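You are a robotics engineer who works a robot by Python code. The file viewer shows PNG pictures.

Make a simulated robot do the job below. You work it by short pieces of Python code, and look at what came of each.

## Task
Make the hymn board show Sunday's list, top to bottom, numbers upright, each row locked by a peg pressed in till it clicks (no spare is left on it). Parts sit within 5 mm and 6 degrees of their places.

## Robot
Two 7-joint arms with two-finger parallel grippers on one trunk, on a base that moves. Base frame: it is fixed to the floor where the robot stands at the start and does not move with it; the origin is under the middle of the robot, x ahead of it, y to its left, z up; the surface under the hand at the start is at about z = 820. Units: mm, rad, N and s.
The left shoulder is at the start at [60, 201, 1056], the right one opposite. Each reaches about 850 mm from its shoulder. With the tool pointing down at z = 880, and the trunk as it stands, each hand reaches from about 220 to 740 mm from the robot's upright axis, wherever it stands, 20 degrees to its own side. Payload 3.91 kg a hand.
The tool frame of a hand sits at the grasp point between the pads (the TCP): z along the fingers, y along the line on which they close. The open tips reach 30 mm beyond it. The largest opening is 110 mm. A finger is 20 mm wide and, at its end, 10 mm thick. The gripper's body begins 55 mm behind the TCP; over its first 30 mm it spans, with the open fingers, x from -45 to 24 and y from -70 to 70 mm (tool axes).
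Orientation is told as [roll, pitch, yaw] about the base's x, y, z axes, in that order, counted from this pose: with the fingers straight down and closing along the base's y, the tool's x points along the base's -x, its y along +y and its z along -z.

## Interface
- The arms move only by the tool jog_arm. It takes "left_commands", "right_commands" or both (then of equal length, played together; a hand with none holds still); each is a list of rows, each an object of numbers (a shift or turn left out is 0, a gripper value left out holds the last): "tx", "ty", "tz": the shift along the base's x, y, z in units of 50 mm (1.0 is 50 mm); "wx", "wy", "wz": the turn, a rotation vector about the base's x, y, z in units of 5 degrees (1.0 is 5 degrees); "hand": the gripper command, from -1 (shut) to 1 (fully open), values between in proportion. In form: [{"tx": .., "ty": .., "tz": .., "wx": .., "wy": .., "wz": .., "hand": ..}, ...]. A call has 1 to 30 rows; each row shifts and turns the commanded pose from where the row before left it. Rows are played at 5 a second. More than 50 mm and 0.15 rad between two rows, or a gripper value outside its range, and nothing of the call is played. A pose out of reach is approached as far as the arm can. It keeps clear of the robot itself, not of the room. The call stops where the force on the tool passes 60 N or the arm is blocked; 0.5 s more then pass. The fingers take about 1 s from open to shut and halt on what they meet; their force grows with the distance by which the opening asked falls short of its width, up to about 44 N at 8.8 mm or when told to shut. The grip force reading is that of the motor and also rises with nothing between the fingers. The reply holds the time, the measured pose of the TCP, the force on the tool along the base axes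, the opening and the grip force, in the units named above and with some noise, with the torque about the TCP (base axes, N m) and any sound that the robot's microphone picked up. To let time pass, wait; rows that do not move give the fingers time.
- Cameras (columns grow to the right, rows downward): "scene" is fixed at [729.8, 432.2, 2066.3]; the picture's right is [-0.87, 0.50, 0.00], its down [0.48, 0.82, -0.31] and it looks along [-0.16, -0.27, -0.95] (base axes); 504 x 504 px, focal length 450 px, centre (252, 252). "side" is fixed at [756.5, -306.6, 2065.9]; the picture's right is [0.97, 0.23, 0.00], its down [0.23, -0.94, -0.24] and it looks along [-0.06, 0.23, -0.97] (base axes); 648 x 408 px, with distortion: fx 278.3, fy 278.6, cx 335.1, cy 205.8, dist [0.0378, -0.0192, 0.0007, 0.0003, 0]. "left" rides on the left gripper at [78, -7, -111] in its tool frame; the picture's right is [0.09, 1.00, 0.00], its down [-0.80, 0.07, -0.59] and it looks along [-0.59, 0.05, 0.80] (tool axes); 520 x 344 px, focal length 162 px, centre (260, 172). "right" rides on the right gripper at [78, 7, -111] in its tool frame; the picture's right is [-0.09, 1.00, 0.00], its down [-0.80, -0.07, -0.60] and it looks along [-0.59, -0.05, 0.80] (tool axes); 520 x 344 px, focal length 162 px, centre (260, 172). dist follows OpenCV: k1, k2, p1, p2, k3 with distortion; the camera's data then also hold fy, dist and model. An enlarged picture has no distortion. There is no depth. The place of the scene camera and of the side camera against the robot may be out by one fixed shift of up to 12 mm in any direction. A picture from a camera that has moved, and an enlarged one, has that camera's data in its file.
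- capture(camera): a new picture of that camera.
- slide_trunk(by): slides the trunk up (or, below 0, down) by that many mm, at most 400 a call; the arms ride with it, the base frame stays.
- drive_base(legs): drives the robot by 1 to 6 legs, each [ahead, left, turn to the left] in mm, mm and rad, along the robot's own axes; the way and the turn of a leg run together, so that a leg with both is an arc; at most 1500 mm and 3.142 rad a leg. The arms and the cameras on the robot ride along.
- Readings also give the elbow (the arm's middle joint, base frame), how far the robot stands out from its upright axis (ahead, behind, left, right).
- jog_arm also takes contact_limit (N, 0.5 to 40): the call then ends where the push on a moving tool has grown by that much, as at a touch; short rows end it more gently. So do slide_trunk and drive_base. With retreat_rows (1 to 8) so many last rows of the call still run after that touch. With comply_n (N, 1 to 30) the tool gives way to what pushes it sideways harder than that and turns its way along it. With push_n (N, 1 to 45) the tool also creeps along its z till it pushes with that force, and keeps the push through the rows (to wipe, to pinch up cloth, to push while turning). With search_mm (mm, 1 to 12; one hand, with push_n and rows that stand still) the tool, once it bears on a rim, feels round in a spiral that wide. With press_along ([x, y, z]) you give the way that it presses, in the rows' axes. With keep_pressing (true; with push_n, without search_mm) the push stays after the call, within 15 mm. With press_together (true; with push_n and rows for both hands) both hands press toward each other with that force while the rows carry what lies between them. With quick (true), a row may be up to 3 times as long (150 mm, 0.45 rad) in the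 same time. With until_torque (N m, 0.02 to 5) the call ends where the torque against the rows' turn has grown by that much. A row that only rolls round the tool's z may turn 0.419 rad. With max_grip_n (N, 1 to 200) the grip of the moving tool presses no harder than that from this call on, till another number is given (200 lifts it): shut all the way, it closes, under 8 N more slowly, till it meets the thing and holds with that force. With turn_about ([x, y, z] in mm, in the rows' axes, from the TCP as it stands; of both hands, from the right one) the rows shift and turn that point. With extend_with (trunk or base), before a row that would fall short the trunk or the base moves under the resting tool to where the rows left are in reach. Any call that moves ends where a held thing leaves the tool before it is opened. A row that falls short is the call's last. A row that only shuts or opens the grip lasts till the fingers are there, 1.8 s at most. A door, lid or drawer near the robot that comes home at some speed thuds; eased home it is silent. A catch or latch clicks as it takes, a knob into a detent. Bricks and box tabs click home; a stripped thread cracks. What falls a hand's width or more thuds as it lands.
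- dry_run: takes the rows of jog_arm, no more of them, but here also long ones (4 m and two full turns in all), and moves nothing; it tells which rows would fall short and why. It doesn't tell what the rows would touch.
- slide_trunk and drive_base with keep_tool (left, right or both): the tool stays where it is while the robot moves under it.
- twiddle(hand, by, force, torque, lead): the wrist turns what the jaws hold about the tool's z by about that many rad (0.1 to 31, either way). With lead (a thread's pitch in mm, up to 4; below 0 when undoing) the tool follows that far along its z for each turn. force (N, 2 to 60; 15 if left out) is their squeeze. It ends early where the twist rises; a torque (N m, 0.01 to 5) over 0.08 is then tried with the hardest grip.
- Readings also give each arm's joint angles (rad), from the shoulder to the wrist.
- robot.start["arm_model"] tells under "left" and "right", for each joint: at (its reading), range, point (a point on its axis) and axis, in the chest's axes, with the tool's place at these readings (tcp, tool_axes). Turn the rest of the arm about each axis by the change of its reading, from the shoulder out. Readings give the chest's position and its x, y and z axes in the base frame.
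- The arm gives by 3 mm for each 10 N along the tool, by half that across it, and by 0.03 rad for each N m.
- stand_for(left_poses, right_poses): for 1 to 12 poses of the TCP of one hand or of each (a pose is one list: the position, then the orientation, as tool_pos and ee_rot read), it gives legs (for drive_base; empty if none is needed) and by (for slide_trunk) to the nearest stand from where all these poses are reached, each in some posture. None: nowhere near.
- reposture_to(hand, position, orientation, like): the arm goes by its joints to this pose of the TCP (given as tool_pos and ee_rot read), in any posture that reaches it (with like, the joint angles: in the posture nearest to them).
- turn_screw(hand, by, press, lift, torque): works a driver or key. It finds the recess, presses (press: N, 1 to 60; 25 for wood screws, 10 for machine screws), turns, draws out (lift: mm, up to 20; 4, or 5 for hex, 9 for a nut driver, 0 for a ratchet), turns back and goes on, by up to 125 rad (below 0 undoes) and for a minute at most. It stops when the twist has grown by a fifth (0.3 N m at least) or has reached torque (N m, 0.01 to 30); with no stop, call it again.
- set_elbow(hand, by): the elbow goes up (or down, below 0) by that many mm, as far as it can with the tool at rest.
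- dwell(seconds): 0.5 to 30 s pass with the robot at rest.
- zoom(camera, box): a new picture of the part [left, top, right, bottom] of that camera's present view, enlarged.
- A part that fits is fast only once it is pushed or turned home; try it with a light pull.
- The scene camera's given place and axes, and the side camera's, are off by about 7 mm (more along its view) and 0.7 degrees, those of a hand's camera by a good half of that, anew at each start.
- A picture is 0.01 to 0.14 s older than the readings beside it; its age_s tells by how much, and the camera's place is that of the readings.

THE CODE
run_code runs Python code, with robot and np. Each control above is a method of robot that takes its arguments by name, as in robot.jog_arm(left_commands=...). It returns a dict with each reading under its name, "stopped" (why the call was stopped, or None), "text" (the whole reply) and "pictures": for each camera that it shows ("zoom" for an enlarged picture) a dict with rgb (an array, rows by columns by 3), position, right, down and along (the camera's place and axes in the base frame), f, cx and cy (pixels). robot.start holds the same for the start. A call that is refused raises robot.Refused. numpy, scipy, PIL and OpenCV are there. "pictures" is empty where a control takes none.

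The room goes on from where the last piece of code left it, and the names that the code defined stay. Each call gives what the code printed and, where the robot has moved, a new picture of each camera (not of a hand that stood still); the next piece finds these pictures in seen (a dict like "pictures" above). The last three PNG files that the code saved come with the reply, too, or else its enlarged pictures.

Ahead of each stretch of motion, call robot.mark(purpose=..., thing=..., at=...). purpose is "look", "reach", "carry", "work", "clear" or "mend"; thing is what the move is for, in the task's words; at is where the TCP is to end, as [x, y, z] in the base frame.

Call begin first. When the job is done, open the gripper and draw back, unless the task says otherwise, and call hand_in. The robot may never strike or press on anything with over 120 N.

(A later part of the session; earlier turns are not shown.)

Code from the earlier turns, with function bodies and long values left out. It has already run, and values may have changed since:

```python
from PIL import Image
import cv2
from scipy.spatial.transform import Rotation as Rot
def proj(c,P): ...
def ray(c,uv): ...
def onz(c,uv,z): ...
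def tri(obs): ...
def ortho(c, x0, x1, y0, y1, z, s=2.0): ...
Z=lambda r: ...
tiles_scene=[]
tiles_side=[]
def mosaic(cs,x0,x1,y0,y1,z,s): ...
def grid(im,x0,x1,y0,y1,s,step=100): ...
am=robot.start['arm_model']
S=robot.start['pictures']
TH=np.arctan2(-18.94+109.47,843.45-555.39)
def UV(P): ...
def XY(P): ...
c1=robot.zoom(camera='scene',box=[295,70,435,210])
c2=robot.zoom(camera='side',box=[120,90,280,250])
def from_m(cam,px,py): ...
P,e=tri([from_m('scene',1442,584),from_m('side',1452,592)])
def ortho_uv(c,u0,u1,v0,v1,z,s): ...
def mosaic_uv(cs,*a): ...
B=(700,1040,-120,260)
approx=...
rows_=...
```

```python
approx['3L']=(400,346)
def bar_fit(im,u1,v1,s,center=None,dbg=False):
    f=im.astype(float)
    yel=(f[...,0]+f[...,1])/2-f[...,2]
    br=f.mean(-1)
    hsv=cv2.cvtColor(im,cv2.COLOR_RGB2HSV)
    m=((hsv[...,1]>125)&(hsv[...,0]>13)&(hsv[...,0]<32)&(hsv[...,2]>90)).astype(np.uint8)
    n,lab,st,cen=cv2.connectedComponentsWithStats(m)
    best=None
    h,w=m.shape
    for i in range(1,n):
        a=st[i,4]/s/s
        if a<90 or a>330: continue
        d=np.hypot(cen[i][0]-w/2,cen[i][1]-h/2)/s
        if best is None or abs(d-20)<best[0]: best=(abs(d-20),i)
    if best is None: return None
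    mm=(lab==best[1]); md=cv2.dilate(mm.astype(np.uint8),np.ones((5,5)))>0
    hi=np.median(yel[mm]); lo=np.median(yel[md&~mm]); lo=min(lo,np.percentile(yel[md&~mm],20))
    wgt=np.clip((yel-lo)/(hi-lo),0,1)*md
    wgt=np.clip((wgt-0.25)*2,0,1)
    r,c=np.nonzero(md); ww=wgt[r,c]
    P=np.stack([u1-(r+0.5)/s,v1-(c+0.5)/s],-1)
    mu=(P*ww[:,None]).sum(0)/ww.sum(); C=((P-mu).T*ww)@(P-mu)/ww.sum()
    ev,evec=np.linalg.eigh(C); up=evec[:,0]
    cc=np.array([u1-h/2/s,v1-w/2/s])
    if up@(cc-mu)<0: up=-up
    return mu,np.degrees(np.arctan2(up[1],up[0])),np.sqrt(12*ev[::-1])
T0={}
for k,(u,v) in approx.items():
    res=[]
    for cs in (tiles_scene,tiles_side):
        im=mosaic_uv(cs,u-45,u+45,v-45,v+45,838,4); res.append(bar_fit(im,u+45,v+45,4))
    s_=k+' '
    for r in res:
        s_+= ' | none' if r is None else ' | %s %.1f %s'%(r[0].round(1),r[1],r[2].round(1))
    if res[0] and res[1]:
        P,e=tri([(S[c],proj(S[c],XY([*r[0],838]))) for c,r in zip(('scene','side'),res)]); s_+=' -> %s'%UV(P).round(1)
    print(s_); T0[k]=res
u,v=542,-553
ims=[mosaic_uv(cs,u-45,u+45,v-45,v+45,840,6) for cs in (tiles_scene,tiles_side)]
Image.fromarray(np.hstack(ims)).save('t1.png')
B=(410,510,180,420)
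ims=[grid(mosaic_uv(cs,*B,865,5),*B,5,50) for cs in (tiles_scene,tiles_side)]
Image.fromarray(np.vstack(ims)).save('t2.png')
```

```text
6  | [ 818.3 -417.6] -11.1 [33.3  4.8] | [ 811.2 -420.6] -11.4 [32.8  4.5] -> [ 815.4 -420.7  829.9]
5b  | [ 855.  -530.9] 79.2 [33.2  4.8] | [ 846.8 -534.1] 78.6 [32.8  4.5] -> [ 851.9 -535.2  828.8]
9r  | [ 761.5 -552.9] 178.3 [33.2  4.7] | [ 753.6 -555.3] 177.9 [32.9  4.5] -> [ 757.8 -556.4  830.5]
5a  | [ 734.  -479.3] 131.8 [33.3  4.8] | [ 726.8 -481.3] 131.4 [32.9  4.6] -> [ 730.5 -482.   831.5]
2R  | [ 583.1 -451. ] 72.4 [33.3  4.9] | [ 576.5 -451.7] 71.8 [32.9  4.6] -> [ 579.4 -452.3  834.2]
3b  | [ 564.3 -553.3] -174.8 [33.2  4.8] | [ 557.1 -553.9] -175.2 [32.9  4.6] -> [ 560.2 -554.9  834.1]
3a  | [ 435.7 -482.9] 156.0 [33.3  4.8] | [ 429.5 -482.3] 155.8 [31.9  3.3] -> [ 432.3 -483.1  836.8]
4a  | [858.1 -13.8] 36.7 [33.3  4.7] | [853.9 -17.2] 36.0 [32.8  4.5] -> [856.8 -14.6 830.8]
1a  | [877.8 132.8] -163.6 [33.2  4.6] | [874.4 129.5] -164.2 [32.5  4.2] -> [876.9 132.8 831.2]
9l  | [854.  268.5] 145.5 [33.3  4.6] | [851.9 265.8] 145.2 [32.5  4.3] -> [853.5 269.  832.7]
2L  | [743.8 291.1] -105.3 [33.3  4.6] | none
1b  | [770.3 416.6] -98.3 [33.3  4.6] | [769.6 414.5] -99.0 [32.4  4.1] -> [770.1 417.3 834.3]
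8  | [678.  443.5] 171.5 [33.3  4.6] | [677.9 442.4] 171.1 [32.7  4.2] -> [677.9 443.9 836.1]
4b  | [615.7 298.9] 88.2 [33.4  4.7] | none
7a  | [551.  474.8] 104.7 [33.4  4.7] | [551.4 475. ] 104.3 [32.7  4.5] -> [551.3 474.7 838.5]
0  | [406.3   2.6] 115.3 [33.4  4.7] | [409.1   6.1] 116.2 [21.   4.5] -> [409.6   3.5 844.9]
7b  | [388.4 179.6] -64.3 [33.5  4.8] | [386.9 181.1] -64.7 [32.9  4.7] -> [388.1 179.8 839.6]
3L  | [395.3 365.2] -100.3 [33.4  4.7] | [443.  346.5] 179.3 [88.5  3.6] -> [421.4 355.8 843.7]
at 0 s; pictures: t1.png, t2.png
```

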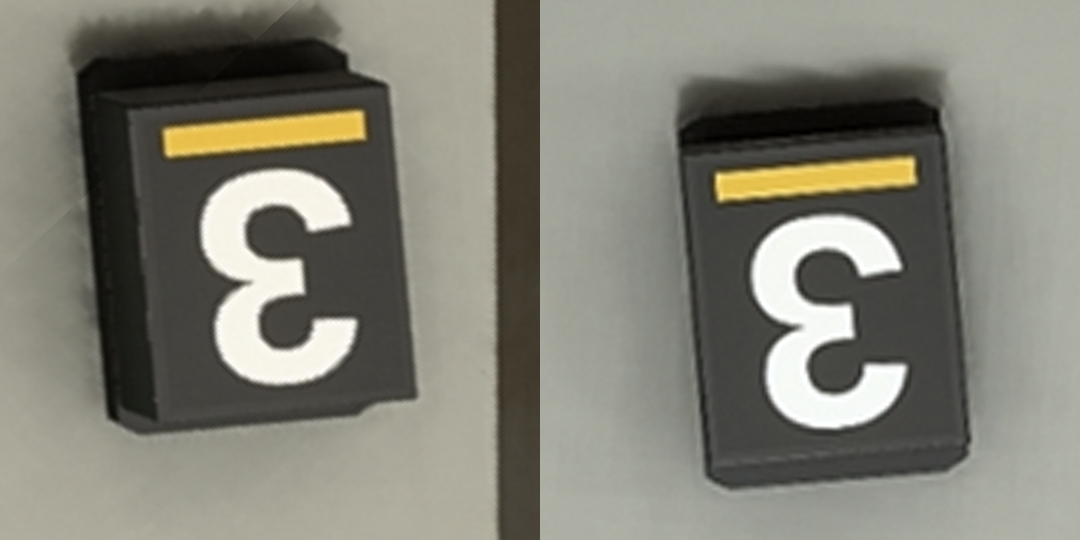

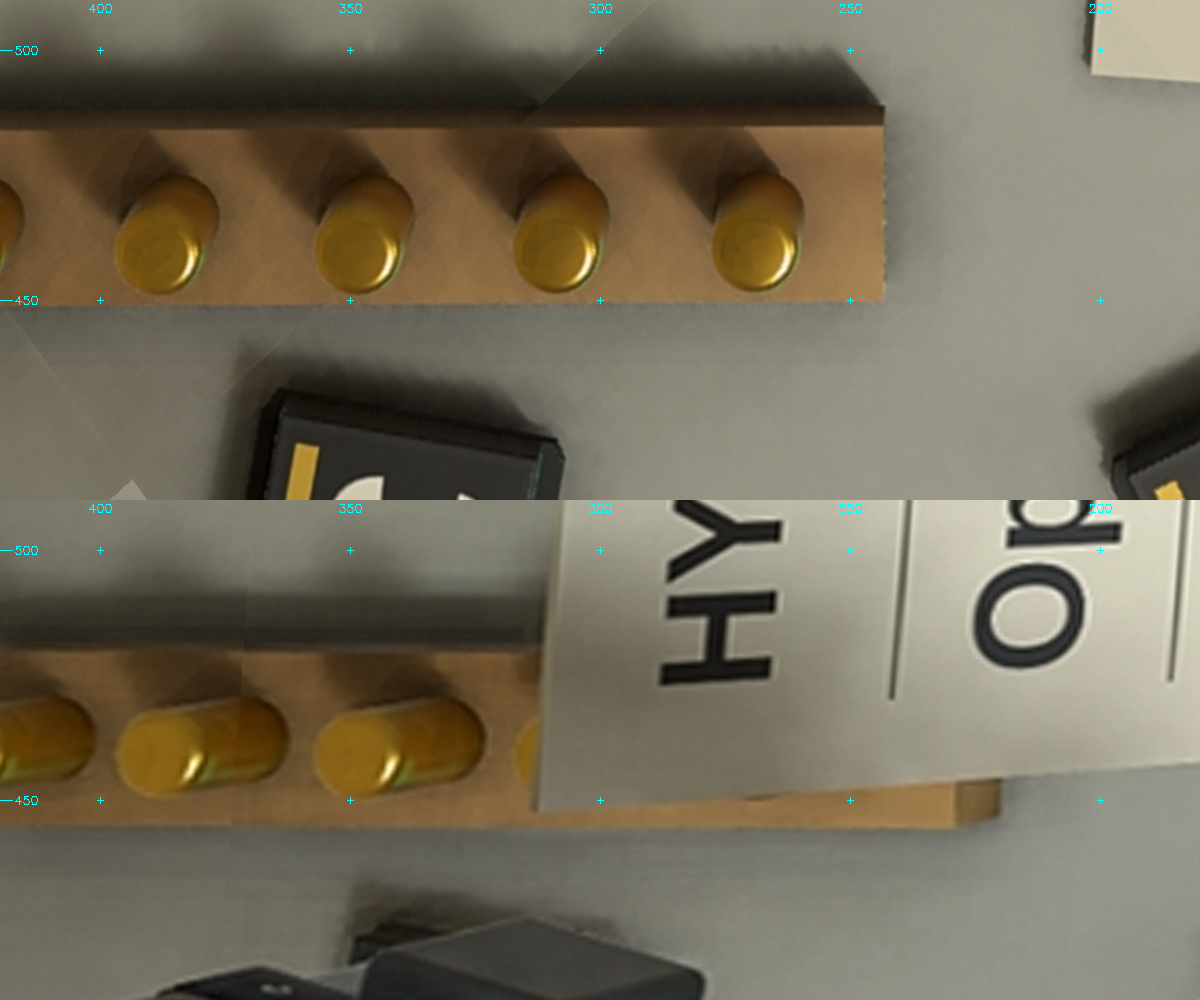

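```python
def eul(e): return Rot.from_euler('xyz',e).as_matrix()@np.diag([-1.,1,-1])
def box_edges(lo,hi):
    import itertools
    C=np.array(list(itertools.product(*zip(lo,hi))),float)
    E=[(i,j) for i in range(8) for j in range(i+1,8) if (C[i]!=C[j]).sum()==1]
    return C,E
def draw_box(im,c,p,R,lo,hi,col):
    C,E=box_edges(lo,hi); uv=proj(c,p+C@R.T)
    for i,j in E: cv2.line(im,tuple(uv[i].round().astype(int)),tuple(uv[j].round().astype(int)),col,1,cv2.LINE_AA)
st=robot.start
outs=[]
for cam,box,h in (('scene',[225,95,325,205],'right'),('side',[225,115,305,205],'right'),('side',[230,45,310,135],'left'),('scene',[320,175,420,285],'left')):
    c=Z(robot.zoom(camera=cam,box=box)); im=c['rgb'].copy()
    p=np.array(st[h+'_tool_pos']);R=eul(st[h+'_ee_rot'])
    draw_box(im,c,p,R,(-45,-70,-85),(24,70,-55),(255,255,0))
    draw_box(im,c,p,R,(-10,55,-55),(10,65,30),(0,255,0));draw_box(im,c,p,R,(-10,-65,-55),(10,-55,30),(0,255,0))
    draw_box(im,c,p,R,(63,-20,-135),(100,20,-100),(255,0,0))
    print(im.shape)
    outs.append(cv2.resize(im,None,fx=620/im.shape[0],fy=620/im.shape[0],interpolation=cv2.INTER_CUBIC))
Image.fromarray(np.hstack(outs[:2])).save('h1.png');Image.fromarray(np.hstack(outs[2:])).save('h2.png')
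for i in range(4):
    r=robot.capture(camera='left'); print(r.keys() if i==0 else '', r['pictures']['left']['position'], r['pictures']['left']['along'], r.get('left_tool_pos'))
```

```text
(504, 504, 3)
(411, 648, 3)
(411, 648, 3)
(504, 504, 3)
dict_keys(['stopped', 'text', 'taken', 'pictures']) [ 290.8  243.4 1178.6] [ 0.591  0.051 -0.805] None
 [ 290.8  243.4 1178.6] [ 0.591  0.051 -0.805] None
 [ 290.8  243.4 1178.6] [ 0.591  0.051 -0.805] None
 [ 290.8  243.4 1178.6] [ 0.591  0.051 -0.805] None
at 0 s; pictures: h1.png, h2.png
```

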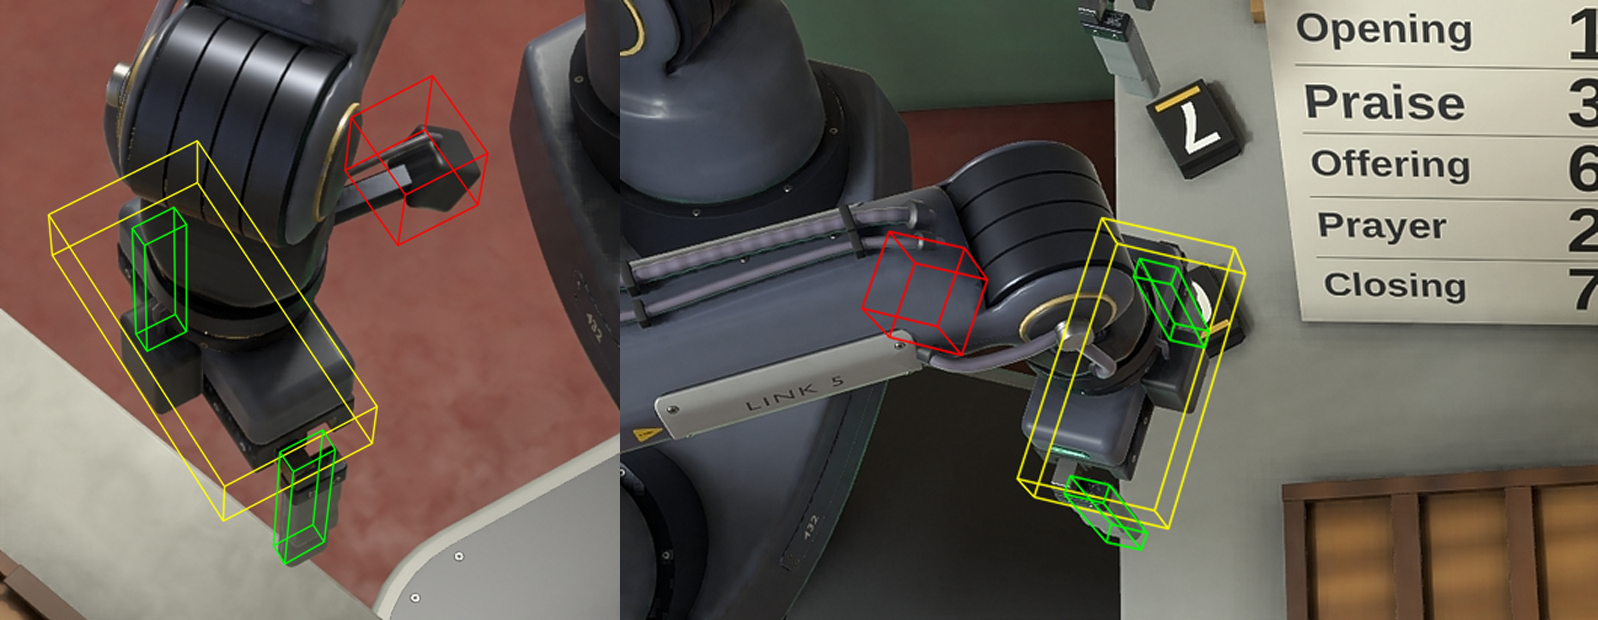

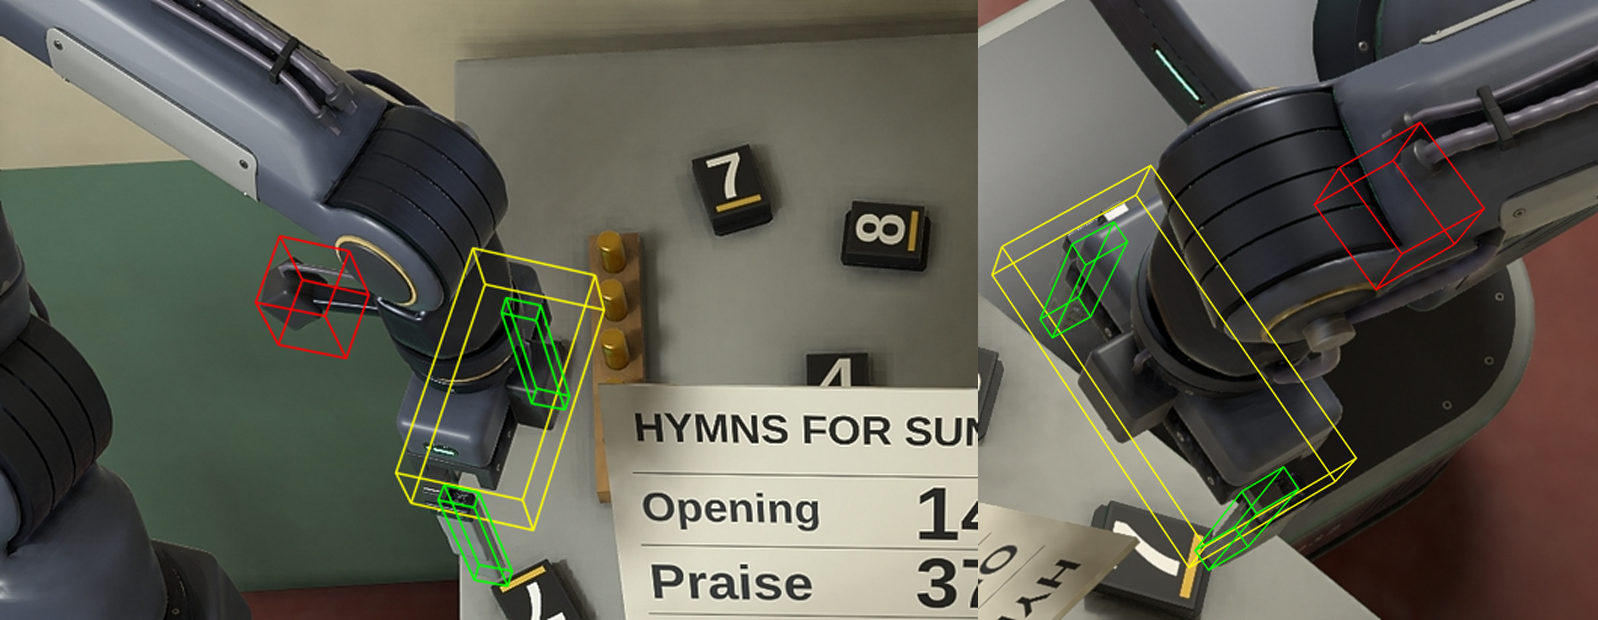

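```python
from scipy.optimize import least_squares
AM={h:{k:np.array(v,float) for k,v in am[h].items() if k!='slides'} for h in am}
def rodr(a,t):
    K=np.array([[0,-a[2],a[1]],[a[2],0,-a[0]],[-a[1],a[0],0]]); return np.eye(3)+np.sin(t)*K+(1-np.cos(t))*K@K
for h in AM: AM[h]['axis']/=np.linalg.norm(AM[h]['axis'],axis=1)[:,None]
def fk(h,q):
    m=AM[h]; R=np.eye(3); t=np.zeros(3); pts=[];axs=[]
    for i in range(7):
        pts.append(R@m['point'][i]+t); axs.append(R@m['axis'][i])
        Ri=rodr(m['axis'][i],q[i]-m['at'][i]); ti=m['point'][i]-Ri@m['point'][i]
        t=R@ti+t; R=R@Ri
    return R@m['tcp']+t, R@m['tool_axes'].T, np.array(pts), np.array(axs)
def Rz(a): return rodr(np.array([0,0,1.]),a)
def Rtool(psi): return Rz(np.radians(psi))@np.diag([-1.,1,-1])
def ik(h,p,R,q0,it=60,w3=0.0):
    q=np.array(q0,float); rg=AM[h]['range']
    for _ in range(it):
        pp,RR,pts,axs=fk(h,q)
        e=np.r_[(p-pp)/1000,Rot.from_matrix(R@RR.T).as_rotvec()*0.3]
        J=np.vstack([np.cross(axs,pp-pts).T/1000,axs.T*0.3])
        Jp=J.T@np.linalg.inv(J@J.T+1e-4*np.eye(6))
        dq=Jp@e
        if w3:
            g=np.zeros(7); g[2]=-w3*q[2]; dq+=(np.eye(7)-np.linalg.pinv(J)@J)@g
        n=np.abs(dq).max()
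        if n>0.3: dq*=0.3/n
        q=np.clip(q+dq,rg[:,0]+0.03,rg[:,1]-0.03)
        if n<1e-4: break
    pp,RR,_,_=fk(h,q)
    return q,np.linalg.norm(p-pp)+300*np.linalg.norm(Rot.from_matrix(R@RR.T).as_rotvec())
# card as a point cloud in UV
cc=np.array([[778.8,137.9,1086],[483.5,158.4,1090],[469.5,11,822],[766,-11.4,822]])
a_,b_=np.meshgrid(np.linspace(0,1,40),np.linspace(0,1,40))
card=((1-a_)*(1-b_))[...,None]*cc[0]+(a_*(1-b_))[...,None]*cc[1]+(a_*b_)[...,None]*cc[2]+((1-a_)*b_)[...,None]*cc[3]
card=card.reshape(-1,3)
ribs=[]
for (u0,v0),(u1,v1) in (((708,60),(722,176)),((528,72),(545,190))):
    for t in np.linspace(0,1,15):
        for z in np.linspace(0,1,10): ribs.append([u0+(u1-u0)*t,v0+(v1-v0)*t,822+z*(1-t)*200])
OBS=np.vstack([card,ribs])
from scipy.spatial import cKDTree
KD=cKDTree(OBS)
HB=[((-25,-70,-110),(25,70,-55)),((-46,-28,-115),(0,28,-55)),((20,-20,-135),(100,20,-100)),((-12,-70,-55),(12,70,30))]
def box_d(P,lo,hi):
    d=np.maximum(np.maximum(np.array(lo)-P,P-np.array(hi)),0); return np.linalg.norm(d,axis=1).min()
def clear_hand(p,R):
    L=(OBS-p)@R; d=min(box_d(L,*b) for b in HB)
    w=min(984-(p+box_edges(*b)[0]@R.T)[:,0].max() for b in HB)
    return d,w
def seg(a,b,n=12): return a+(b-a)*np.linspace(0,1,n)[:,None]
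def arm_pts(h,q,stance):
    u,v,hd_,zc_=stance; Rb=Rz(np.radians(hd_)); o=np.array([u,v,zc_])
    p,R,pts,axs=fk(h,q); return o+Rb@p,Rb@R,o+pts@Rb.T,axs@Rb.T
def clear_arm(h,q,stance):
    p,R,pts,axs=arm_pts(h,q,stance)
    d=[KD.query(seg(pts[1],pts[3]))[0].min()-55, KD.query(seg(pts[4],pts[5],20))[0].min()-40,
       KD.query(seg(pts[5]-axs[5]*18,pts[5]+axs[5]*18,3))[0].min()-48, KD.query(seg(pts[5],p-R[:,2]*110))[0].min()-42]
    return min(d)
def ik_uv(h,P,psi,stance,q0=None,w3=0.0):
    u,v,hd_,zc_=stance; Rb=Rz(np.radians(hd_)); o=np.array([u,v,zc_])
    p=Rb.T@(np.array(P,float)-o); R=Rb.T@Rtool(psi)
    if q0 is None:
        q=AM[h]['at'].copy(); p0=AM[h]['tcp']
        for t in np.linspace(0.1,1,10): q,e=ik(h,p0+(p-p0)*t,Rtool((psi-hd_)*t),q,it=8 if t<1 else 40,w3=w3)
        return q,e
    return ik(h,p,R,q0,w3=w3)
TL={}
for k,res in T0.items():
    r=res[0]; mu,al=r[0].copy(),r[1]
    if res[1] is not None and k not in('0','3L'): mu=(mu+res[1][0])/2; al=(al+res[1][1])/2
    TL[k]=np.r_[mu+21*np.array([np.cos(np.radians(al)),np.sin(np.radians(al))]),al]
print({k:v.round(1).tolist() for k,v in TL.items()})
def report(stance,items):
    print('stance',stance)
    for h,n,P,psi in items:
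        q,e=ik_uv(h,P,psi,stance); p,R,pts,_=arm_pts(h,q,stance)
        print('  %s %-7s err %5.1f arm %4.0f hand %s elbow %s q %s'%(h[0],n,e,clear_arm(h,q,stance),np.round(clear_hand(p,R)),pts[3].round(),q.round(2)))
def it_(h,k,d=0): return (h,k,[*TL[k][:2],854],TL[k][2]+d)
items=[it_('left',k) for k in ('4a','1a','2L','1b','8','4b','7a')]+[('left','row1',[798,-305,866],0),('left','row5',[496,-305,866],0),('left','row5e',[496,-160,866],0),('left','peg',[461,269,880],0),('left','peg',[461,428,880],0)]
items+=[it_('right',k) for k in ('6','5b','5a','2R')]+[it_('right','3b',180),it_('right','3a'),('right','row2',[723,-160,866],0),('right','row5',[496,-305,866],0)]
report((230,-150,0,1145),items)
```

```text
{'6': [835.4, -423.3, -11.3], '5b': [854.9, -511.9, 78.9], '9r': [736.5, -553.4, 178.1], '5a': [716.5, -464.6, 131.6], '2R': [586.3, -431.3, 72.1], '3b': [539.8, -555.5, -175.0], '3a': [413.4, -474.0, 155.9], '4a': [872.9, -3.1, 36.4], '1a': [855.9, 125.3, -163.9], '9l': [835.6, 279.1, 145.4], '2L': [738.2, 270.8, -105.3], '1b': [766.8, 394.8, -98.6], '8': [657.2, 446.1, 171.3], '4b': [616.4, 319.9, 88.2], '7a': [545.9, 495.2, 104.5], '0': [397.3, 21.6, 115.3], '7b': [396.7, 161.4, -64.5], '3L': [391.5, 344.5, -100.3]}
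stance (230, -150, 0, 1145)
  l 4a      err   0.0 arm   77 hand [41. 49.] elbow [ 616.   55. 1227.] q [-0.07  1.34 -0.09  0.84 -0.31  1.    0.86]
  l 1a      err   0.0 arm  -24 hand [47. 26.] elbow [ 591.  185. 1213.] q [ 0.33  1.24  0.36  0.95 -0.81  1.06 -2.64]
  l 2L      err   0.0 arm   67 hand [ 84. 172.] elbow [ 519.  257. 1281.] q [ 0.57  0.95  0.14  1.35 -0.62  0.78 -1.9 ]
  l 1b      err   0.0 arm   63 hand [197. 144.] elbow [ 523.  283. 1218.] q [ 0.69  1.12  0.14  0.83 -0.48  1.04 -2.15]
  l 8       err   0.0 arm   83 hand [209. 225.] elbow [ 529.  254. 1269.] q [ 0.55  0.99 -0.55  1.14  0.29  0.83  2.01]
  l 4b      err   0.0 arm  111 hand [109. 297.] elbow [ 499.  235. 1335.] q [ 0.47  0.78 -0.33  1.69 -0.08  0.48  0.91]
  l 7a      err   0.0 arm  112 hand [242. 364.] elbow [ 464.  302. 1289.] q [ 0.82  0.86 -0.41  1.28  0.2   0.74  0.66]
  l row1    err   0.0 arm  144 hand [225. 140.] elbow [ 582. -111. 1186.] q [-0.51  1.62  0.11  0.55 -0.45  1.19  0.73]
  l row5    err   0.0 arm  174 hand [243. 442.] elbow [ 488. -143. 1337.] q [-0.89  1.23  0.11  1.74 -0.61  0.55  1.52]
  l row5e   err   0.0 arm  172 hand [ 99. 442.] elbow [ 493.  -90. 1375.] q [-0.8   1.05 -0.11  2.17 -0.79  0.23  1.53]
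  l peg     err   0.0 arm   48 hand [ 74. 477.] elbow [ 413.  245. 1392.] q [ 0.66  0.49 -0.3   2.24 -0.46  0.17 -0.47]
  l peg     err   0.0 arm  150 hand [185. 477.] elbow [ 396.  291. 1358.] q [ 0.95  0.59 -0.25  1.74 -0.01  0.51 -1.13]
  r 6       err   0.0 arm  399 hand [348.  98.] elbow [ 598. -421. 1262.] q [ 0.08  1.17 -0.19  1.08 -0.23  0.86  0.19]
  r 5b      err   0.0 arm  447 hand [464.  56.] elbow [ 587. -493. 1218.] q [ 0.35  1.22  0.1   0.83 -0.5   1.04 -1.45]
  r 5a      err   0.0 arm  435 hand [398. 186.] elbow [ 532. -525. 1303.] q [ 0.42  0.91  0.16  1.61 -0.79  0.67 -1.98]
  r 2R      err   0.0 arm  413 hand [391. 323.] elbow [ 520. -469. 1362.] q [ 0.15  0.77 -0.22  2.11 -0.84  0.25 -0.74]
  r 3b      err   0.0 arm  447 hand [489. 396.] elbow [ 470. -537. 1363.] q [ 0.5   0.66 -0.27  2.06 -0.46  0.23 -0.35]
  r 3a      err   0.0 arm  447 hand [418. 471.] elbow [ 434. -575. 1354.] q [ 0.76  0.64 -0.11  2.54 -2.61  0.34 -0.95]
  r row2    err   0.0 arm  163 hand [ 82. 215.] elbow [ 568. -273. 1317.] q [-0.44  1.16 -0.15  1.48 -0.3   0.66  0.63]
  r row5    err   0.0 arm  307 hand [243. 442.] elbow [ 519. -280. 1381.] q [-0.57  0.95 -0.5   2.44 -0.59 -0.11  0.83]
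at 0 s; pictures: none, as the robot has not moved
```

```python
def snap(cam,box): return Z(robot.zoom(camera=cam,box=[float(b) for b in box]))
outs=[]
for h in ('left','right'):
    p=np.array(st[h+'_tool_pos']);R=eul(st[h+'_ee_rot'])
    c0=S[h]; print(h,R.T@(c0['position']-p),R.T@c0['right'],R.T@c0['down'],R.T@c0['along'])
    row=[]
    for box in ([150,120,240,190],[285,120,375,190]):
        c=snap(h,box); im=c['rgb'].copy()
        for sg in (1,-1):
            draw_box(im,c,p,R,(-10,sg*55,0),(10,sg*65,30),(0,255,0))
        row.append(im)
    outs.append(np.hstack(row))
Image.fromarray(np.vstack(outs)).save('f.png')
```

```text
left [  78.131   -7.322 -111.544] [0.087 0.996 0.002] [-0.801  0.071 -0.595] [-0.593  0.05   0.804]
right [  77.631    7.634 -111.637] [-0.087  0.996  0.004] [-0.801 -0.068 -0.595] [-0.593 -0.055  0.804]
at 0 s; pictures: f.png
```

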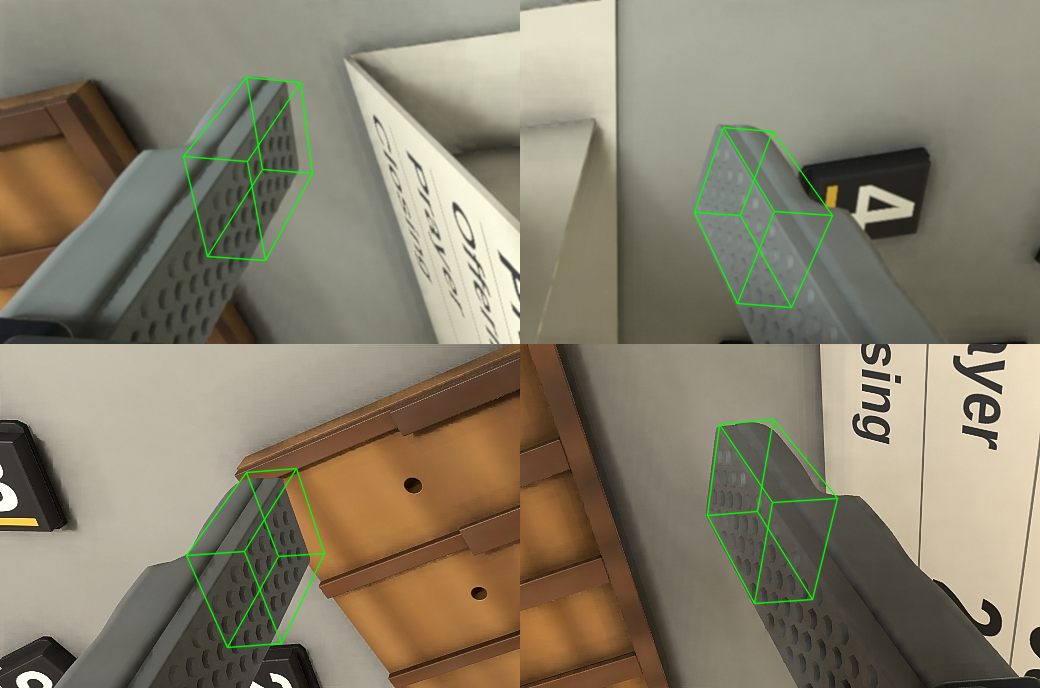

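```python
CAL={k:np.zeros(6) for k in ('scene','side','left','right')}
def cmat(c):
    M=np.stack([c['right'],c['down'],c['along']],1); u_,_,vt=np.linalg.svd(M); return u_@vt
def cor(c,name,cal=None):
    x=CAL[name] if cal is None else cal
    M=cmat(c); M2=M@Rot.from_rotvec(x[3:]).as_matrix()
    o=dict(c); o['position']=c['position']+M@x[:3]; o['right'],o['down'],o['along']=M2.T; return o
def zoom_at(cam,P,half,c0=None):
    """enlarged picture round the UV point P"""
    c0=c0 or robot.capture(camera=cam)['pictures'][cam]
    cc_=cor(c0,cam); H,W=c0['rgb'].shape[:2]
    pts=XY(np.array(P,float)+np.array([[a,b,0] for a in(-half,half) for b in(-half,half)]))
    uv=proj(cc_,pts); lo=uv.min(0); hi=uv.max(0); mid=(lo+hi)/2; sz=np.maximum(hi-lo,[W/6,H/6])
    lo=np.maximum(mid-sz/2,0); hi=np.minimum(mid+sz/2,[W,H])
    if (hi-lo).min()<10: return None
    return snap(cam,[lo[0],lo[1],hi[0],hi[1]])
OB=[]   # (cam, shot id, position, M, ray in camera, landmark)
ZT=834.; ZF=832.; LB=33.3; DB=21.0
def add_ob(cam,c,Puv,lm,sid):
    cc_=cor(c,cam); d=cmat(cc_).T@(XY(np.array(Puv,float))-cc_['position'])
    OB.append(dict(cam=cam,sid=sid,pos=c['position'].copy(),M=cmat(c),r=d[:2]/d[2],lm=lm,f=c['f']))
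def see_tile(cam,k,sid=None,z=None,at=None,s=5,half=42,c0=None):
    z=ZT if z is None else z
    u,v=(TL[k][:2] if at is None else at)
    c=zoom_at(cam,[u,v,z],half*0.8,c0)
    if c is None: return None,None
    im,m=ortho_uv(cor(c,cam),u-half,u+half,v-half,v+half,z,s); im[~m]=0
    r=bar_fit(im,u+half,v+half,s)
    if r is None: return None,im
    mu,al,ln=r; d=np.array([np.cos(np.radians(al)),np.sin(np.radians(al))]); l=np.array([-d[1],d[0]])
    if sid is not None and abs(ln[0]/ln[1]-7.2)<1.0:
        for sg in (1,-1): add_ob(cam,c,[*(mu+sg*l*ln[0]/2),z],('bar',k,sg),sid)
    ctr=mu+DB*d*ln[0]/LB
    cv2.drawMarker(im,(int((v+half-ctr[1])*s),int((u+half-ctr[0])*s)),(0,255,0),0,15,1)
    return np.r_[ctr,al,ln],im
BD=np.array([497.,-270.8,0.,75.6])  # row 5 hole u, v, board angle (deg), pitch
def hole(i,bd=None):
    bd=BD if bd is None else bd; a=np.radians(bd[2]); return bd[:2]+(5-i)*bd[3]*np.array([np.cos(a),np.sin(a)])
def see_hole(cam,i,sid=None,s=8,half=14,c0=None):
    u,v=hole(i); c=zoom_at(cam,[u,v,ZF],half,c0)
    if c is None: return None,None
    cc_=cor(c,cam)
    im,m=ortho_uv(cc_,u-half,u+half,v-half,v+half,ZF,s)
    g=cv2.GaussianBlur(im[...,0].astype(np.float32),(0,0),1.0); bg=np.percentile(g,70)
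    n,lab,st_,cen=cv2.connectedComponentsWithStats((g<bg*0.68).astype(np.uint8))
    cand=[j for j in range(1,n) if 35<st_[j,4]/s/s<110 and 0.75<st_[j,2]/st_[j,3]<1.33]
    if not cand: return None,im
    j=min(cand,key=lambda j:np.hypot(*(cen[j]-half*s)))
    cnt=cv2.findContours((lab==j).astype(np.uint8),cv2.RETR_EXTERNAL,cv2.CHAIN_APPROX_NONE)[0][0][:,0].astype(float)
    A=np.c_[2*cnt,np.ones(len(cnt))]; sol=np.linalg.lstsq(A,(cnt**2).sum(1),rcond=None)[0]; rr=np.sqrt(sol[2]+sol[0]**2+sol[1]**2)
    res=np.std(np.linalg.norm(cnt-sol[:2],axis=1))/s
    P=np.array([u+half-(sol[1]+0.5)/s,v+half-(sol[0]+0.5)/s])
    cv2.circle(im,(int(sol[0]),int(sol[1])),int(rr),(0,255,0),1)
    if sid is not None and res<0.3: add_ob(cam,c,[*P,ZF],('hole',i),sid)
    return np.r_[P,2*(rr+0.5)/s,res],im
def sheet(ims,n=8,sz=170):
    ims=[cv2.resize(i,(sz,sz),interpolation=cv2.INTER_AREA) for i in ims if i is not None]
    while len(ims)%n: ims.append(np.zeros((sz,sz,3),np.uint8))
    return Image.fromarray(np.vstack([np.hstack(ims[i:i+n]) for i in range(0,len(ims),n)]))
ims=[]
vis={'scene':[k for k in TL if k!='7b'],'side':[k for k in TL if k not in('2L','4b','0','3L')],'left':['0','7b','3L','7a','8','3a','2R'],'right':['0','3a']}
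for cam in vis:
    for k in vis[cam]:
        r,im=see_tile(cam,k,sid=cam+'0',c0=S[cam])
        if cam in('left','right'): print(cam,k,r,TL[k]); ims.append(im)
for cam,hh in (('scene',range(1,6)),('side',range(1,6)),('right',(5,4,3)),('left',(5,))):
    for i in hh:
        r,im=see_hole(cam,i,sid=cam+'0',c0=S[cam]); print(cam,i,r); ims.append(im)
sheet(ims).save('s.png'); print(len(OB))
```

```text
left 0 [396.691  16.079 115.328  33.755   4.989] [397.316  21.569 115.25 ]
left 7b [397.646 155.73  -64.339  33.766   4.909] [396.711 161.384 -64.482]
left 3L [ 391.958  340.171 -100.616   33.644    4.903] [ 391.518  344.54  -100.347]
left 7a [546.153 490.023 104.437  33.445   4.794] [545.9   495.234 104.512]
left 8 [656.93  440.816 171.327  33.136   4.768] [657.219 446.114 171.281]
left 3a [ 414.24  -485.699  156.405   34.128    5.183] [ 413.43  -474.035  155.922]
left 2R [ 588.598 -440.495   72.324   33.782    5.267] [ 586.283 -431.334   72.124]
right 0 [394.676  15.427 115.122  33.679   4.663] [397.316  21.569 115.25 ]
right 3a [ 413.281 -489.554  156.325   34.076    4.503] [ 413.43  -474.035  155.922]
scene 1 [ 801.831 -271.589    9.29     0.055]
scene 2 [ 726.016 -271.964    9.308    0.057]
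scene 3 [ 650.202 -272.34     9.31     0.055]
scene 4 [ 574.266 -272.698    9.405    0.041]
scene 5 [ 498.299 -273.082    9.443    0.038]
side 1 [ 796.736 -270.573    9.237    0.103]
side 2 [ 721.299 -270.528    9.266    0.089]
side 3 [ 645.747 -270.168    9.318    0.078]
side 4 [ 570.089 -269.752    9.523    0.066]
side 5 [ 494.543 -269.34     9.76     0.067]
right 5 [ 499.263 -281.446    8.893    0.463]
right 4 [ 575.971 -281.2      8.875    0.338]
right 3 [ 652.632 -280.945    9.       0.253]
left 5 [ 500.163 -281.381    8.583    0.364]
89
at 0 s; pictures: s.png
```

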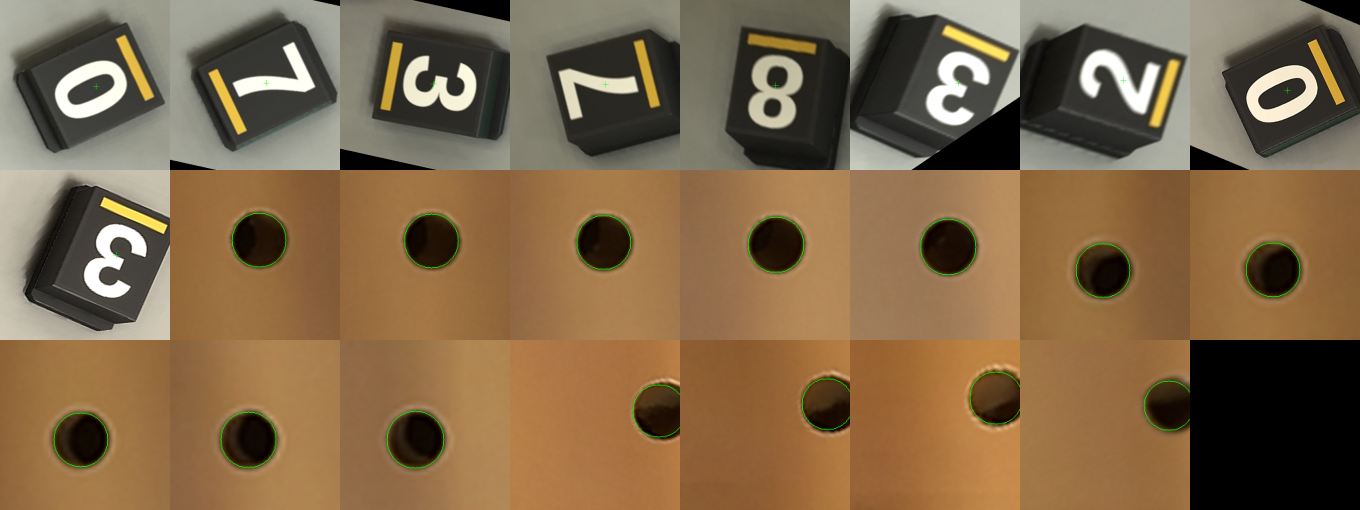

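```python
OB[:]=[o for o in OB if not(o['lm'][0]=='hole' and o['cam'] in('left','right'))]
PRI=[]  # extra priors: functions of the state
def solve(verbose=True):
    global ZT,ZF,LB,BD,SH
    keys=list(TL); cams=list(CAL); sids=sorted({o['sid'] for o in OB if o['cam'] in('left','right')})
    def unpack(x):
        cal={c:x[6*i:6*i+6] for i,c in enumerate(cams)}; n=24
        tl={k:x[n+3*i:n+3*i+3] for i,k in enumerate(keys)}; n+=3*len(keys)
        bd=x[n:n+4]; zt,zf,lb=x[n+4:n+7]; n+=7
        sh={s_:x[n+6*i:n+6*i+6] for i,s_ in enumerate(sids)}
        return cal,tl,bd,zt,zf,lb,sh
    x0=np.r_[np.concatenate([CAL[c] for c in cams]),np.concatenate([TL[k] for k in keys]),BD,ZT,ZF,LB,np.zeros(6*len(sids))]
    pos=np.array([o['pos'] for o in OB]);M=np.array([o['M'] for o in OB]);rr=np.array([o['r'] for o in OB])
    sig=np.array([0.0002 if o['cam'] in('scene',) else 0.0003 if o['cam']=='side' else 0.0008 for o in OB])
    ci=np.array([cams.index(o['cam']) for o in OB]); si=np.array([sids.index(o['sid']) if o['sid'] in sids else len(sids) for o in OB])
    isb=np.array([o['lm'][0]=='bar' for o in OB]); ki=np.array([keys.index(o['lm'][1]) if o['lm'][0]=='bar' else 0 for o in OB]); sg=np.array([o['lm'][2] if o['lm'][0]=='bar' else 0 for o in OB]); hi=np.array([o['lm'][1] if o['lm'][0]=='hole' else 0 for o in OB])
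    def res(x,raw=False):
        cal,tl,bd,zt,zf,lb,sh=unpack(x)
        T=np.array([tl[k] for k in keys])[ki]; a=np.radians(T[:,2]); d=np.c_[np.cos(a),np.sin(a)]; l=np.c_[-d[:,1],d[:,0]]
        Pb=np.c_[T[:,:2]-DB*d+l*(sg*lb/2)[:,None],np.full(len(a),zt)]
        ab=np.radians(bd[2]); Ph=np.c_[bd[:2]+((5-hi)*bd[3])[:,None]*np.array([np.cos(ab),np.sin(ab)]),np.full(len(a),zf)]
        P=XY(np.where(isb[:,None],Pb,Ph))
        C=np.array([cal[c] for c in cams])[ci]+np.array([sh[s_] for s_ in sids]+[np.zeros(6)])[si]
        L=np.einsum('nij,ni->nj',M,P-pos)-C[:,:3]
        L=Rot.from_rotvec(C[:,3:]).inv().apply(L)
        e=(L[:,:2]/L[:,2:]-rr)/(1+(rr**2).sum(1))[:,None]
        if raw: return e*np.linalg.norm(L,axis=1)[:,None]
        out=[(e/sig[:,None]).ravel()]
        for c in cams:
            s_=[7,7,10,.012,.012,.012] if c in('scene','side') else [2.5,2.5,3,.006,.006,.006]
            out.append(cal[c]/s_)
        for s_ in sids: out.append(sh[s_]/[.35,.35,.35,.0015,.0015,.0015])
        for f in PRI: out.append(np.atleast_1d(f(cal,tl,bd,zt,zf,lb)))
        return np.concatenate(out)
    sol=least_squares(res,x0,loss='soft_l1',f_scale=2.5,x_scale='jac')
    cal,tl,BD,ZT,ZF,LB,SH=unpack(sol.x)
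    CAL.update({k:v.copy() for k,v in cal.items()}); TL.update({k:v.copy() for k,v in tl.items()})
    sd=np.sqrt(np.diag(np.linalg.pinv(sol.jac.T@sol.jac))); cs,ts,bs,zs,fs,ls,_=unpack(sd)
    e=res(sol.x,True)
    if verbose:
        for c in cams: print(c,CAL[c][:3].round(1),np.degrees(CAL[c][3:]).round(2),'sd',cs[c][:3].round(1),'rms mm %.2f'%np.sqrt((e[ci==cams.index(c)]**2).mean()))
        print('board',BD.round(2),bs.round(2),'ZT %.1f+-%.1f ZF %.1f LB %.2f'%(ZT,zs,ZF,LB))
    return ts
ts=solve()
for i in (5,4,3): print(see_hole('right',i,sid='right0',c0=S['right'])[0])
print(see_hole('left',5,sid='left0',c0=S['left'])[0])
ts=solve()
print({k:v.round(1).tolist() for k,v in TL.items()}, ts['7b'])
```

```text
scene [ 2.2 -2.4 -0.4] [ 0.04 -0.29  0.23] sd [3.1 3.1 6.2] rms mm 0.04
side [-1.8 -2.3 -7.8] [-0.36  0.31 -0.32] sd [3.7 3.2 6.3] rms mm 0.19
left [-1.  -0.2 -1.1] [-0.27  0.1   0.12] sd [2.1 2.  2.2] rms mm 0.09
right [1.1 0.2 2.4] [-0.05  0.16  0.24] sd [2.1 2.1 2.2] rms mm 0.04
board [ 499.21 -277.5     0.07   75.72] [2.4  2.78 0.22 0.48] ZT 836.2+-3.3 ZF 836.6 LB 33.31
[ 499.017 -277.459    9.48     0.059]
[ 574.579 -277.298    9.382    0.067]
[ 650.048 -277.056    9.255    0.097]
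[ 499.055 -277.555    9.277    0.077]
scene [ 2.3 -2.1 -0.2] [ 0.05 -0.3   0.22] sd [3.  2.9 6. ] rms mm 0.04
side [-1.7 -2.5 -7.5] [-0.36  0.32 -0.33] sd [3.6 3.1 6.1] rms mm 0.19
left [-0.9  0.  -1. ] [-0.28  0.1   0.12] sd [2.  2.  2.1] rms mm 0.09
right [0.9 0.  2.2] [-0.12  0.22  0.28] sd [1.9 1.9 2.1] rms mm 0.04
board [ 499.48 -277.32    0.08   75.7 ] [2.29 2.56 0.22 0.47] ZT 836.3+-3.2 ZF 836.7 LB 33.30
{'6': [839.0, -430.5, -11.2], '5b': [859.1, -520.1, 78.9], '9r': [740.0, -561.8, 178.3], '5a': [719.8, -472.5, 131.6], '2R': [588.6, -439.1, 72.1], '3b': [542.0, -563.7, -175.0], '3a': [415.1, -482.0, 155.9], '4a': [876.1, -8.0, 36.5], '1a': [859.0, 120.7, -163.8], '9l': [838.4, 274.6, 145.4], '2L': [739.7, 265.3, -105.4], '1b': [769.0, 390.3, -98.3], '8': [659.1, 441.2, 171.3], '4b': [617.8, 314.5, 88.2], '7a': [547.6, 489.8, 104.6], '0': [397.7, 16.3, 115.1], '7b': [398.6, 155.7, -64.4], '3L': [393.2, 339.6, -100.5]} [2.015 2.132 0.667]
at 0 s; pictures: 126_zoom.png, 127_zoom.png, 128_zoom.png
```

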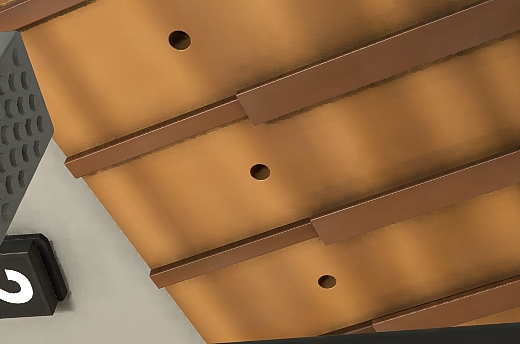

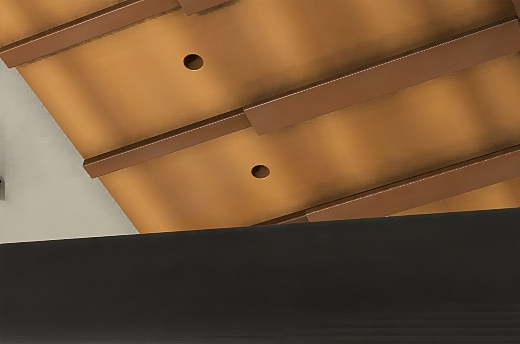

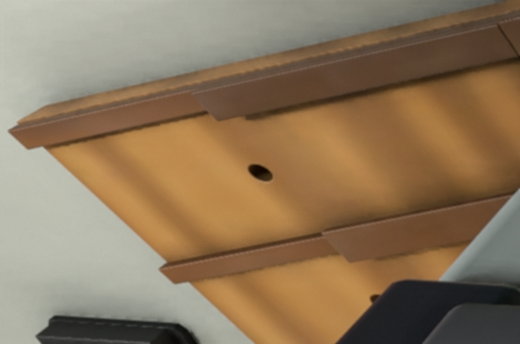

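```python
def from_m2(cam,px,py): return (cor(S[cam],cam),proj(S[cam],[1000-py/1.2,740-px/1.2,835]))
cc=np.array([UV(tri([from_m2('scene',*a),from_m2('side',*b)])[0]) for a,b in [((470,365),(249,376)),((575,800),(345,812)),((703,663),(709,666)),((623,318),(632,321))]]); print(cc)
card=(((1-a_)*(1-b_))[...,None]*cc[0]+(a_*(1-b_))[...,None]*cc[1]+(a_*b_)[...,None]*cc[2]+((1-a_)*b_)[...,None]*cc[3]).reshape(-1,3)
OBS=np.vstack([card,np.array(ribs)+[2,-5,0]]); KD=cKDTree(OBS)
ST=dict(robot.start); LOG=[]
PSI={'left':-np.degrees(TH),'right':-np.degrees(TH)}; GR={'left':110.,'right':110.}
def wrap(a): return (a+180)%360-180
def pose(h,s=None):
    s=s or ST; R=Rz(-TH)@eul(s[h+'_ee_rot']); psi=np.degrees(np.arctan2(-R[1,0],-R[0,0]))
    return UV(np.array(s[h+'_tool_pos'],float)),PSI[h]+wrap(psi-PSI[h]),R
def stance_now():
    c=UV(np.array(ST['chest position'],float)); return (c[0],c[1],np.degrees(ST['robot x, y, heading'][2]-TH),c[2])
def upd(r):
    ST.update({k:v for k,v in r.items() if k!='pictures'}); LOG.append({k:v for k,v in r.items() if k!='pictures'})
    for h in PSI: PSI[h]=pose(h)[1]
    return r
def show(h,r=None):
    p,psi,R=pose(h); F=UV(np.array(ST[h+'_wrist_force'],float))
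    print('%s t=%.1f UV %s psi %.1f tilt %s F %s gap %.1f grip %.1f elbow %s q %s trunk %.0f'%(h,ST['t'],p.round(1),psi,np.degrees(R[:2,2]).round(1),F.round(1),ST[h+'_finger_gap'],ST[h+'_finger_force'],UV(np.array(ST[h+'_elbow'],float)).round(),np.round(ST[h+'_joint angles'],2),ST['chest position'][2]),'STOP: '+str(ST['stopped']) if ST.get('stopped') else '')
    if r is not None:
        for ln in r['text'].split('\n'):
            if not any(ln.startswith(a) for a in ('t:','left_','right_','trunk travel','robot x','stands out','chest')): print('   >',ln)
def curve(W,rad=40):
    """W: list of (u,v,z,psi); corners rounded"""
    W=np.array(W,float); out=[W[0]]
    for i in range(1,len(W)-1):
        a,b,c=W[i-1],W[i],W[i+1]; la=np.linalg.norm((b-a)[:3])+1e-6; lc=np.linalg.norm((c-b)[:3])+1e-6
        r_=rad[i-1] if isinstance(rad,(list,tuple)) else rad
        p0=b+(a-b)*min(r_/la,0.5); p1=b+(c-b)*min(r_/lc,0.5)
        out+=list(out[-1]+(p0-out[-1])*np.linspace(0,1,12)[1:,None])
        for t in np.linspace(0,1,12)[1:]: out.append((1-t)**2*p0+2*t*(1-t)*b+t*t*p1)
    out+=list(out[-1]+(W[-1]-out[-1])*np.linspace(0,1,12)[1:,None])
    return np.array(out)
def sample(W,step=44,dpsi=8.0,rad=40,ease=(True,True),n=None):
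    C=curve(W,rad); d=np.diff(C,axis=0)
    s=np.r_[0,np.cumsum(np.maximum(np.linalg.norm(d[:,:3],axis=1)/step,np.abs(d[:,3])/dpsi)+1e-9)]
    L=s[-1]; m=max(1,int(np.ceil(L)))
    while True:
        w=np.ones(m)
        if ease[0] and m>2: w[0]=0.45; w[1]=min(w[1],0.8)
        if ease[1] and m>2: w[-1]=min(w[-1],0.3); w[-2]=min(w[-2],0.65)
        if w.sum()>=L and (n is None or m>=n): break
        m+=1
    t=np.r_[0,np.cumsum(w)]/w.sum()*L
    return np.stack([np.interp(t,s,C[:,j]) for j in range(4)],1)
def check(h,Pth,stance=None,q0=None,quiet=False):
    stance=stance or stance_now(); q=np.array(ST[h+'_joint angles'] if q0 is None else q0,float); out=[]
    for w in Pth:
        q,e=ik_uv(h,w[:3],w[3],stance,q0=q); p,R,pts,_=arm_pts(h,q,stance)
        out.append([e,clear_arm(h,q,stance),*clear_hand(np.array(w[:3]),Rtool(w[3]))])
    out=np.array(out)
    if not quiet: print('  check %s rows %d ikerr %.1f arm %.0f (row %d) hand %.0f (row %d) wall %.0f q_end %s'%(h,len(Pth)-1,out[:,0].max(),out[:,1].min(),out[:,1].argmin(),out[:,2].min(),out[:,2].argmin(),out[:,3].min(),q.round(2)))
    return out,q
def here(h): p,psi,_=pose(h); return [*p,psi]
def plan(h,W,**k): return sample([here(h)]+[list(w) for w in W],**k)
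def rows_of(h,Pth,gap=None,gap_from=0.0,level=True):
    d=np.diff(Pth,axis=0); n=len(d); rows=[]
    tilt=np.zeros(3)
    if level:
        _,psi,R=pose(h); tilt=XY(Rot.from_matrix(Rtool(psi)@R.T).as_rotvec()); tilt[2]=0
    for i in range(n):
        t=XY(d[i,:3])/50; r=dict(tx=t[0],ty=t[1],tz=t[2],wz=d[i,3]/5)
        if i==0: r['wx'],r['wy']=np.degrees(tilt[:2])/5
        if gap is not None and i>=gap_from*n: r['hand']=np.clip(gap/55-1,-1,1)
        rows.append({k:float(v) for k,v in r.items()})
    return rows
def jog(h,rows,**k):
    r=None
    for i in range(0,len(rows),30):
        r=upd(robot.jog_arm(**{h+'_commands':rows[i:i+30]},**k))
        if r['stopped']: break
    return r
def go(h,Pth,gap=None,gap_from=0.0,level=True,**k):
    rows=rows_of(h,Pth,gap,gap_from,level); PSI[h]=Pth[-1][3]; r=jog(h,rows,**k); show(h,r); return r
def mark(purpose,thing,P): robot.mark(purpose=purpose,thing=thing,at=[float(round(x,1)) for x in XY(np.array(P[:3],float))])
u,v,a=TL['7b']; print(here('left'),stance_now())
for psi in (a,a+180):
    for du,dv in ((0,0),(-25,0),(-25,15)):
        print(psi,du,dv)
        check('left',plan('left',[(u+du,v+dv,990,psi),(u+du,v+dv,915,psi),(u,v,880,psi),(u,v,855,psi)],step=10))
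        check('left',sample([(u+du,v+dv,915,psi),(u,v,880,psi),(u,v,855,psi)],step=10),q0=ik_uv('left',(u,v,915),psi,stance_now())[0])
```

```text
[[ 779.998  133.318 1084.575]
 [ 484.245  154.312 1087.876]
 [ 471.487    6.201  825.648]
 [ 768.144  -17.281  826.479]]
[np.float64(426.93271576212), np.float64(128.71979728068578), np.float64(1066.9), np.float64(-17.389323716564643)] (np.float64(1.5454673583689542), np.float64(0.2480537123610263), np.float64(-17.50391527559081), np.float64(1055.3))
-64.42770754439485 0 0
  check left rows 24 ikerr 0.0 arm 29 (row 20) hand 16 (row 10) wall 505 q_end [ 0.08  0.44 -0.16  2.25 -0.65  0.46 -0.46]
  check left rows 8 ikerr 0.0 arm 29 (row 4) hand 38 (row 0) wall 512 q_end [ 0.1   0.44 -0.14  2.25 -0.67  0.47 -0.44]
-64.42770754439485 -25 0
  check left rows 26 ikerr 0.0 arm 30 (row 24) hand 28 (row 3) wall 505 q_end [ 0.08  0.44 -0.16  2.25 -0.64  0.46 -0.46]
  check left rows 9 ikerr 0.0 arm 30 (row 6) hand 44 (row 6) wall 512 q_end [ 0.11  0.44 -0.13  2.25 -0.67  0.47 -0.44]
-64.42770754439485 -25 15
  check left rows 26 ikerr 0.0 arm 30 (row 24) hand 26 (row 4) wall 505 q_end [ 0.07  0.44 -0.18  2.25 -0.63  0.46 -0.47]
  check left rows 9 ikerr 0.0 arm 30 (row 7) hand 45 (row 6) wall 512 q_end [ 0.11  0.44 -0.13  2.25 -0.67  0.47 -0.44]
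115.57229245560515 0 0
  check left rows 30 ikerr 0.0 arm 30 (row 26) hand 2 (row 12) wall 501 q_end [ 0.    0.45 -0.25  2.25 -0.57  0.44  2.61]
  check left rows 8 ikerr 0.0 arm 31 (row 4) hand 19 (row 8) wall 512 q_end [-0.05  0.45 -0.32  2.25 -0.51  0.43  2.56]
115.57229245560515 -25 0
  check left rows 31 ikerr 0.0 arm 30 (row 29) hand 18 (row 11) wall 505 q_end [ 0.04  0.44 -0.21  2.25 -0.61  0.45  2.65]
  check left rows 9 ikerr 0.0 arm 32 (row 6) hand 19 (row 9) wall 512 q_end [-0.05  0.45 -0.31  2.25 -0.51  0.43  2.56]
115.57229245560515 -25 15
  check left rows 31 ikerr 0.0 arm 30 (row 29) hand 16 (row 11) wall 505 q_end [ 0.04  0.44 -0.21  2.25 -0.61  0.45  2.65]
  check left rows 9 ikerr 0.0 arm 32 (row 6) hand 19 (row 9) wall 512 q_end [-0.05  0.45 -0.31  2.25 -0.51  0.43  2.56]
at 0 s; pictures: none, as the robot has not moved
```

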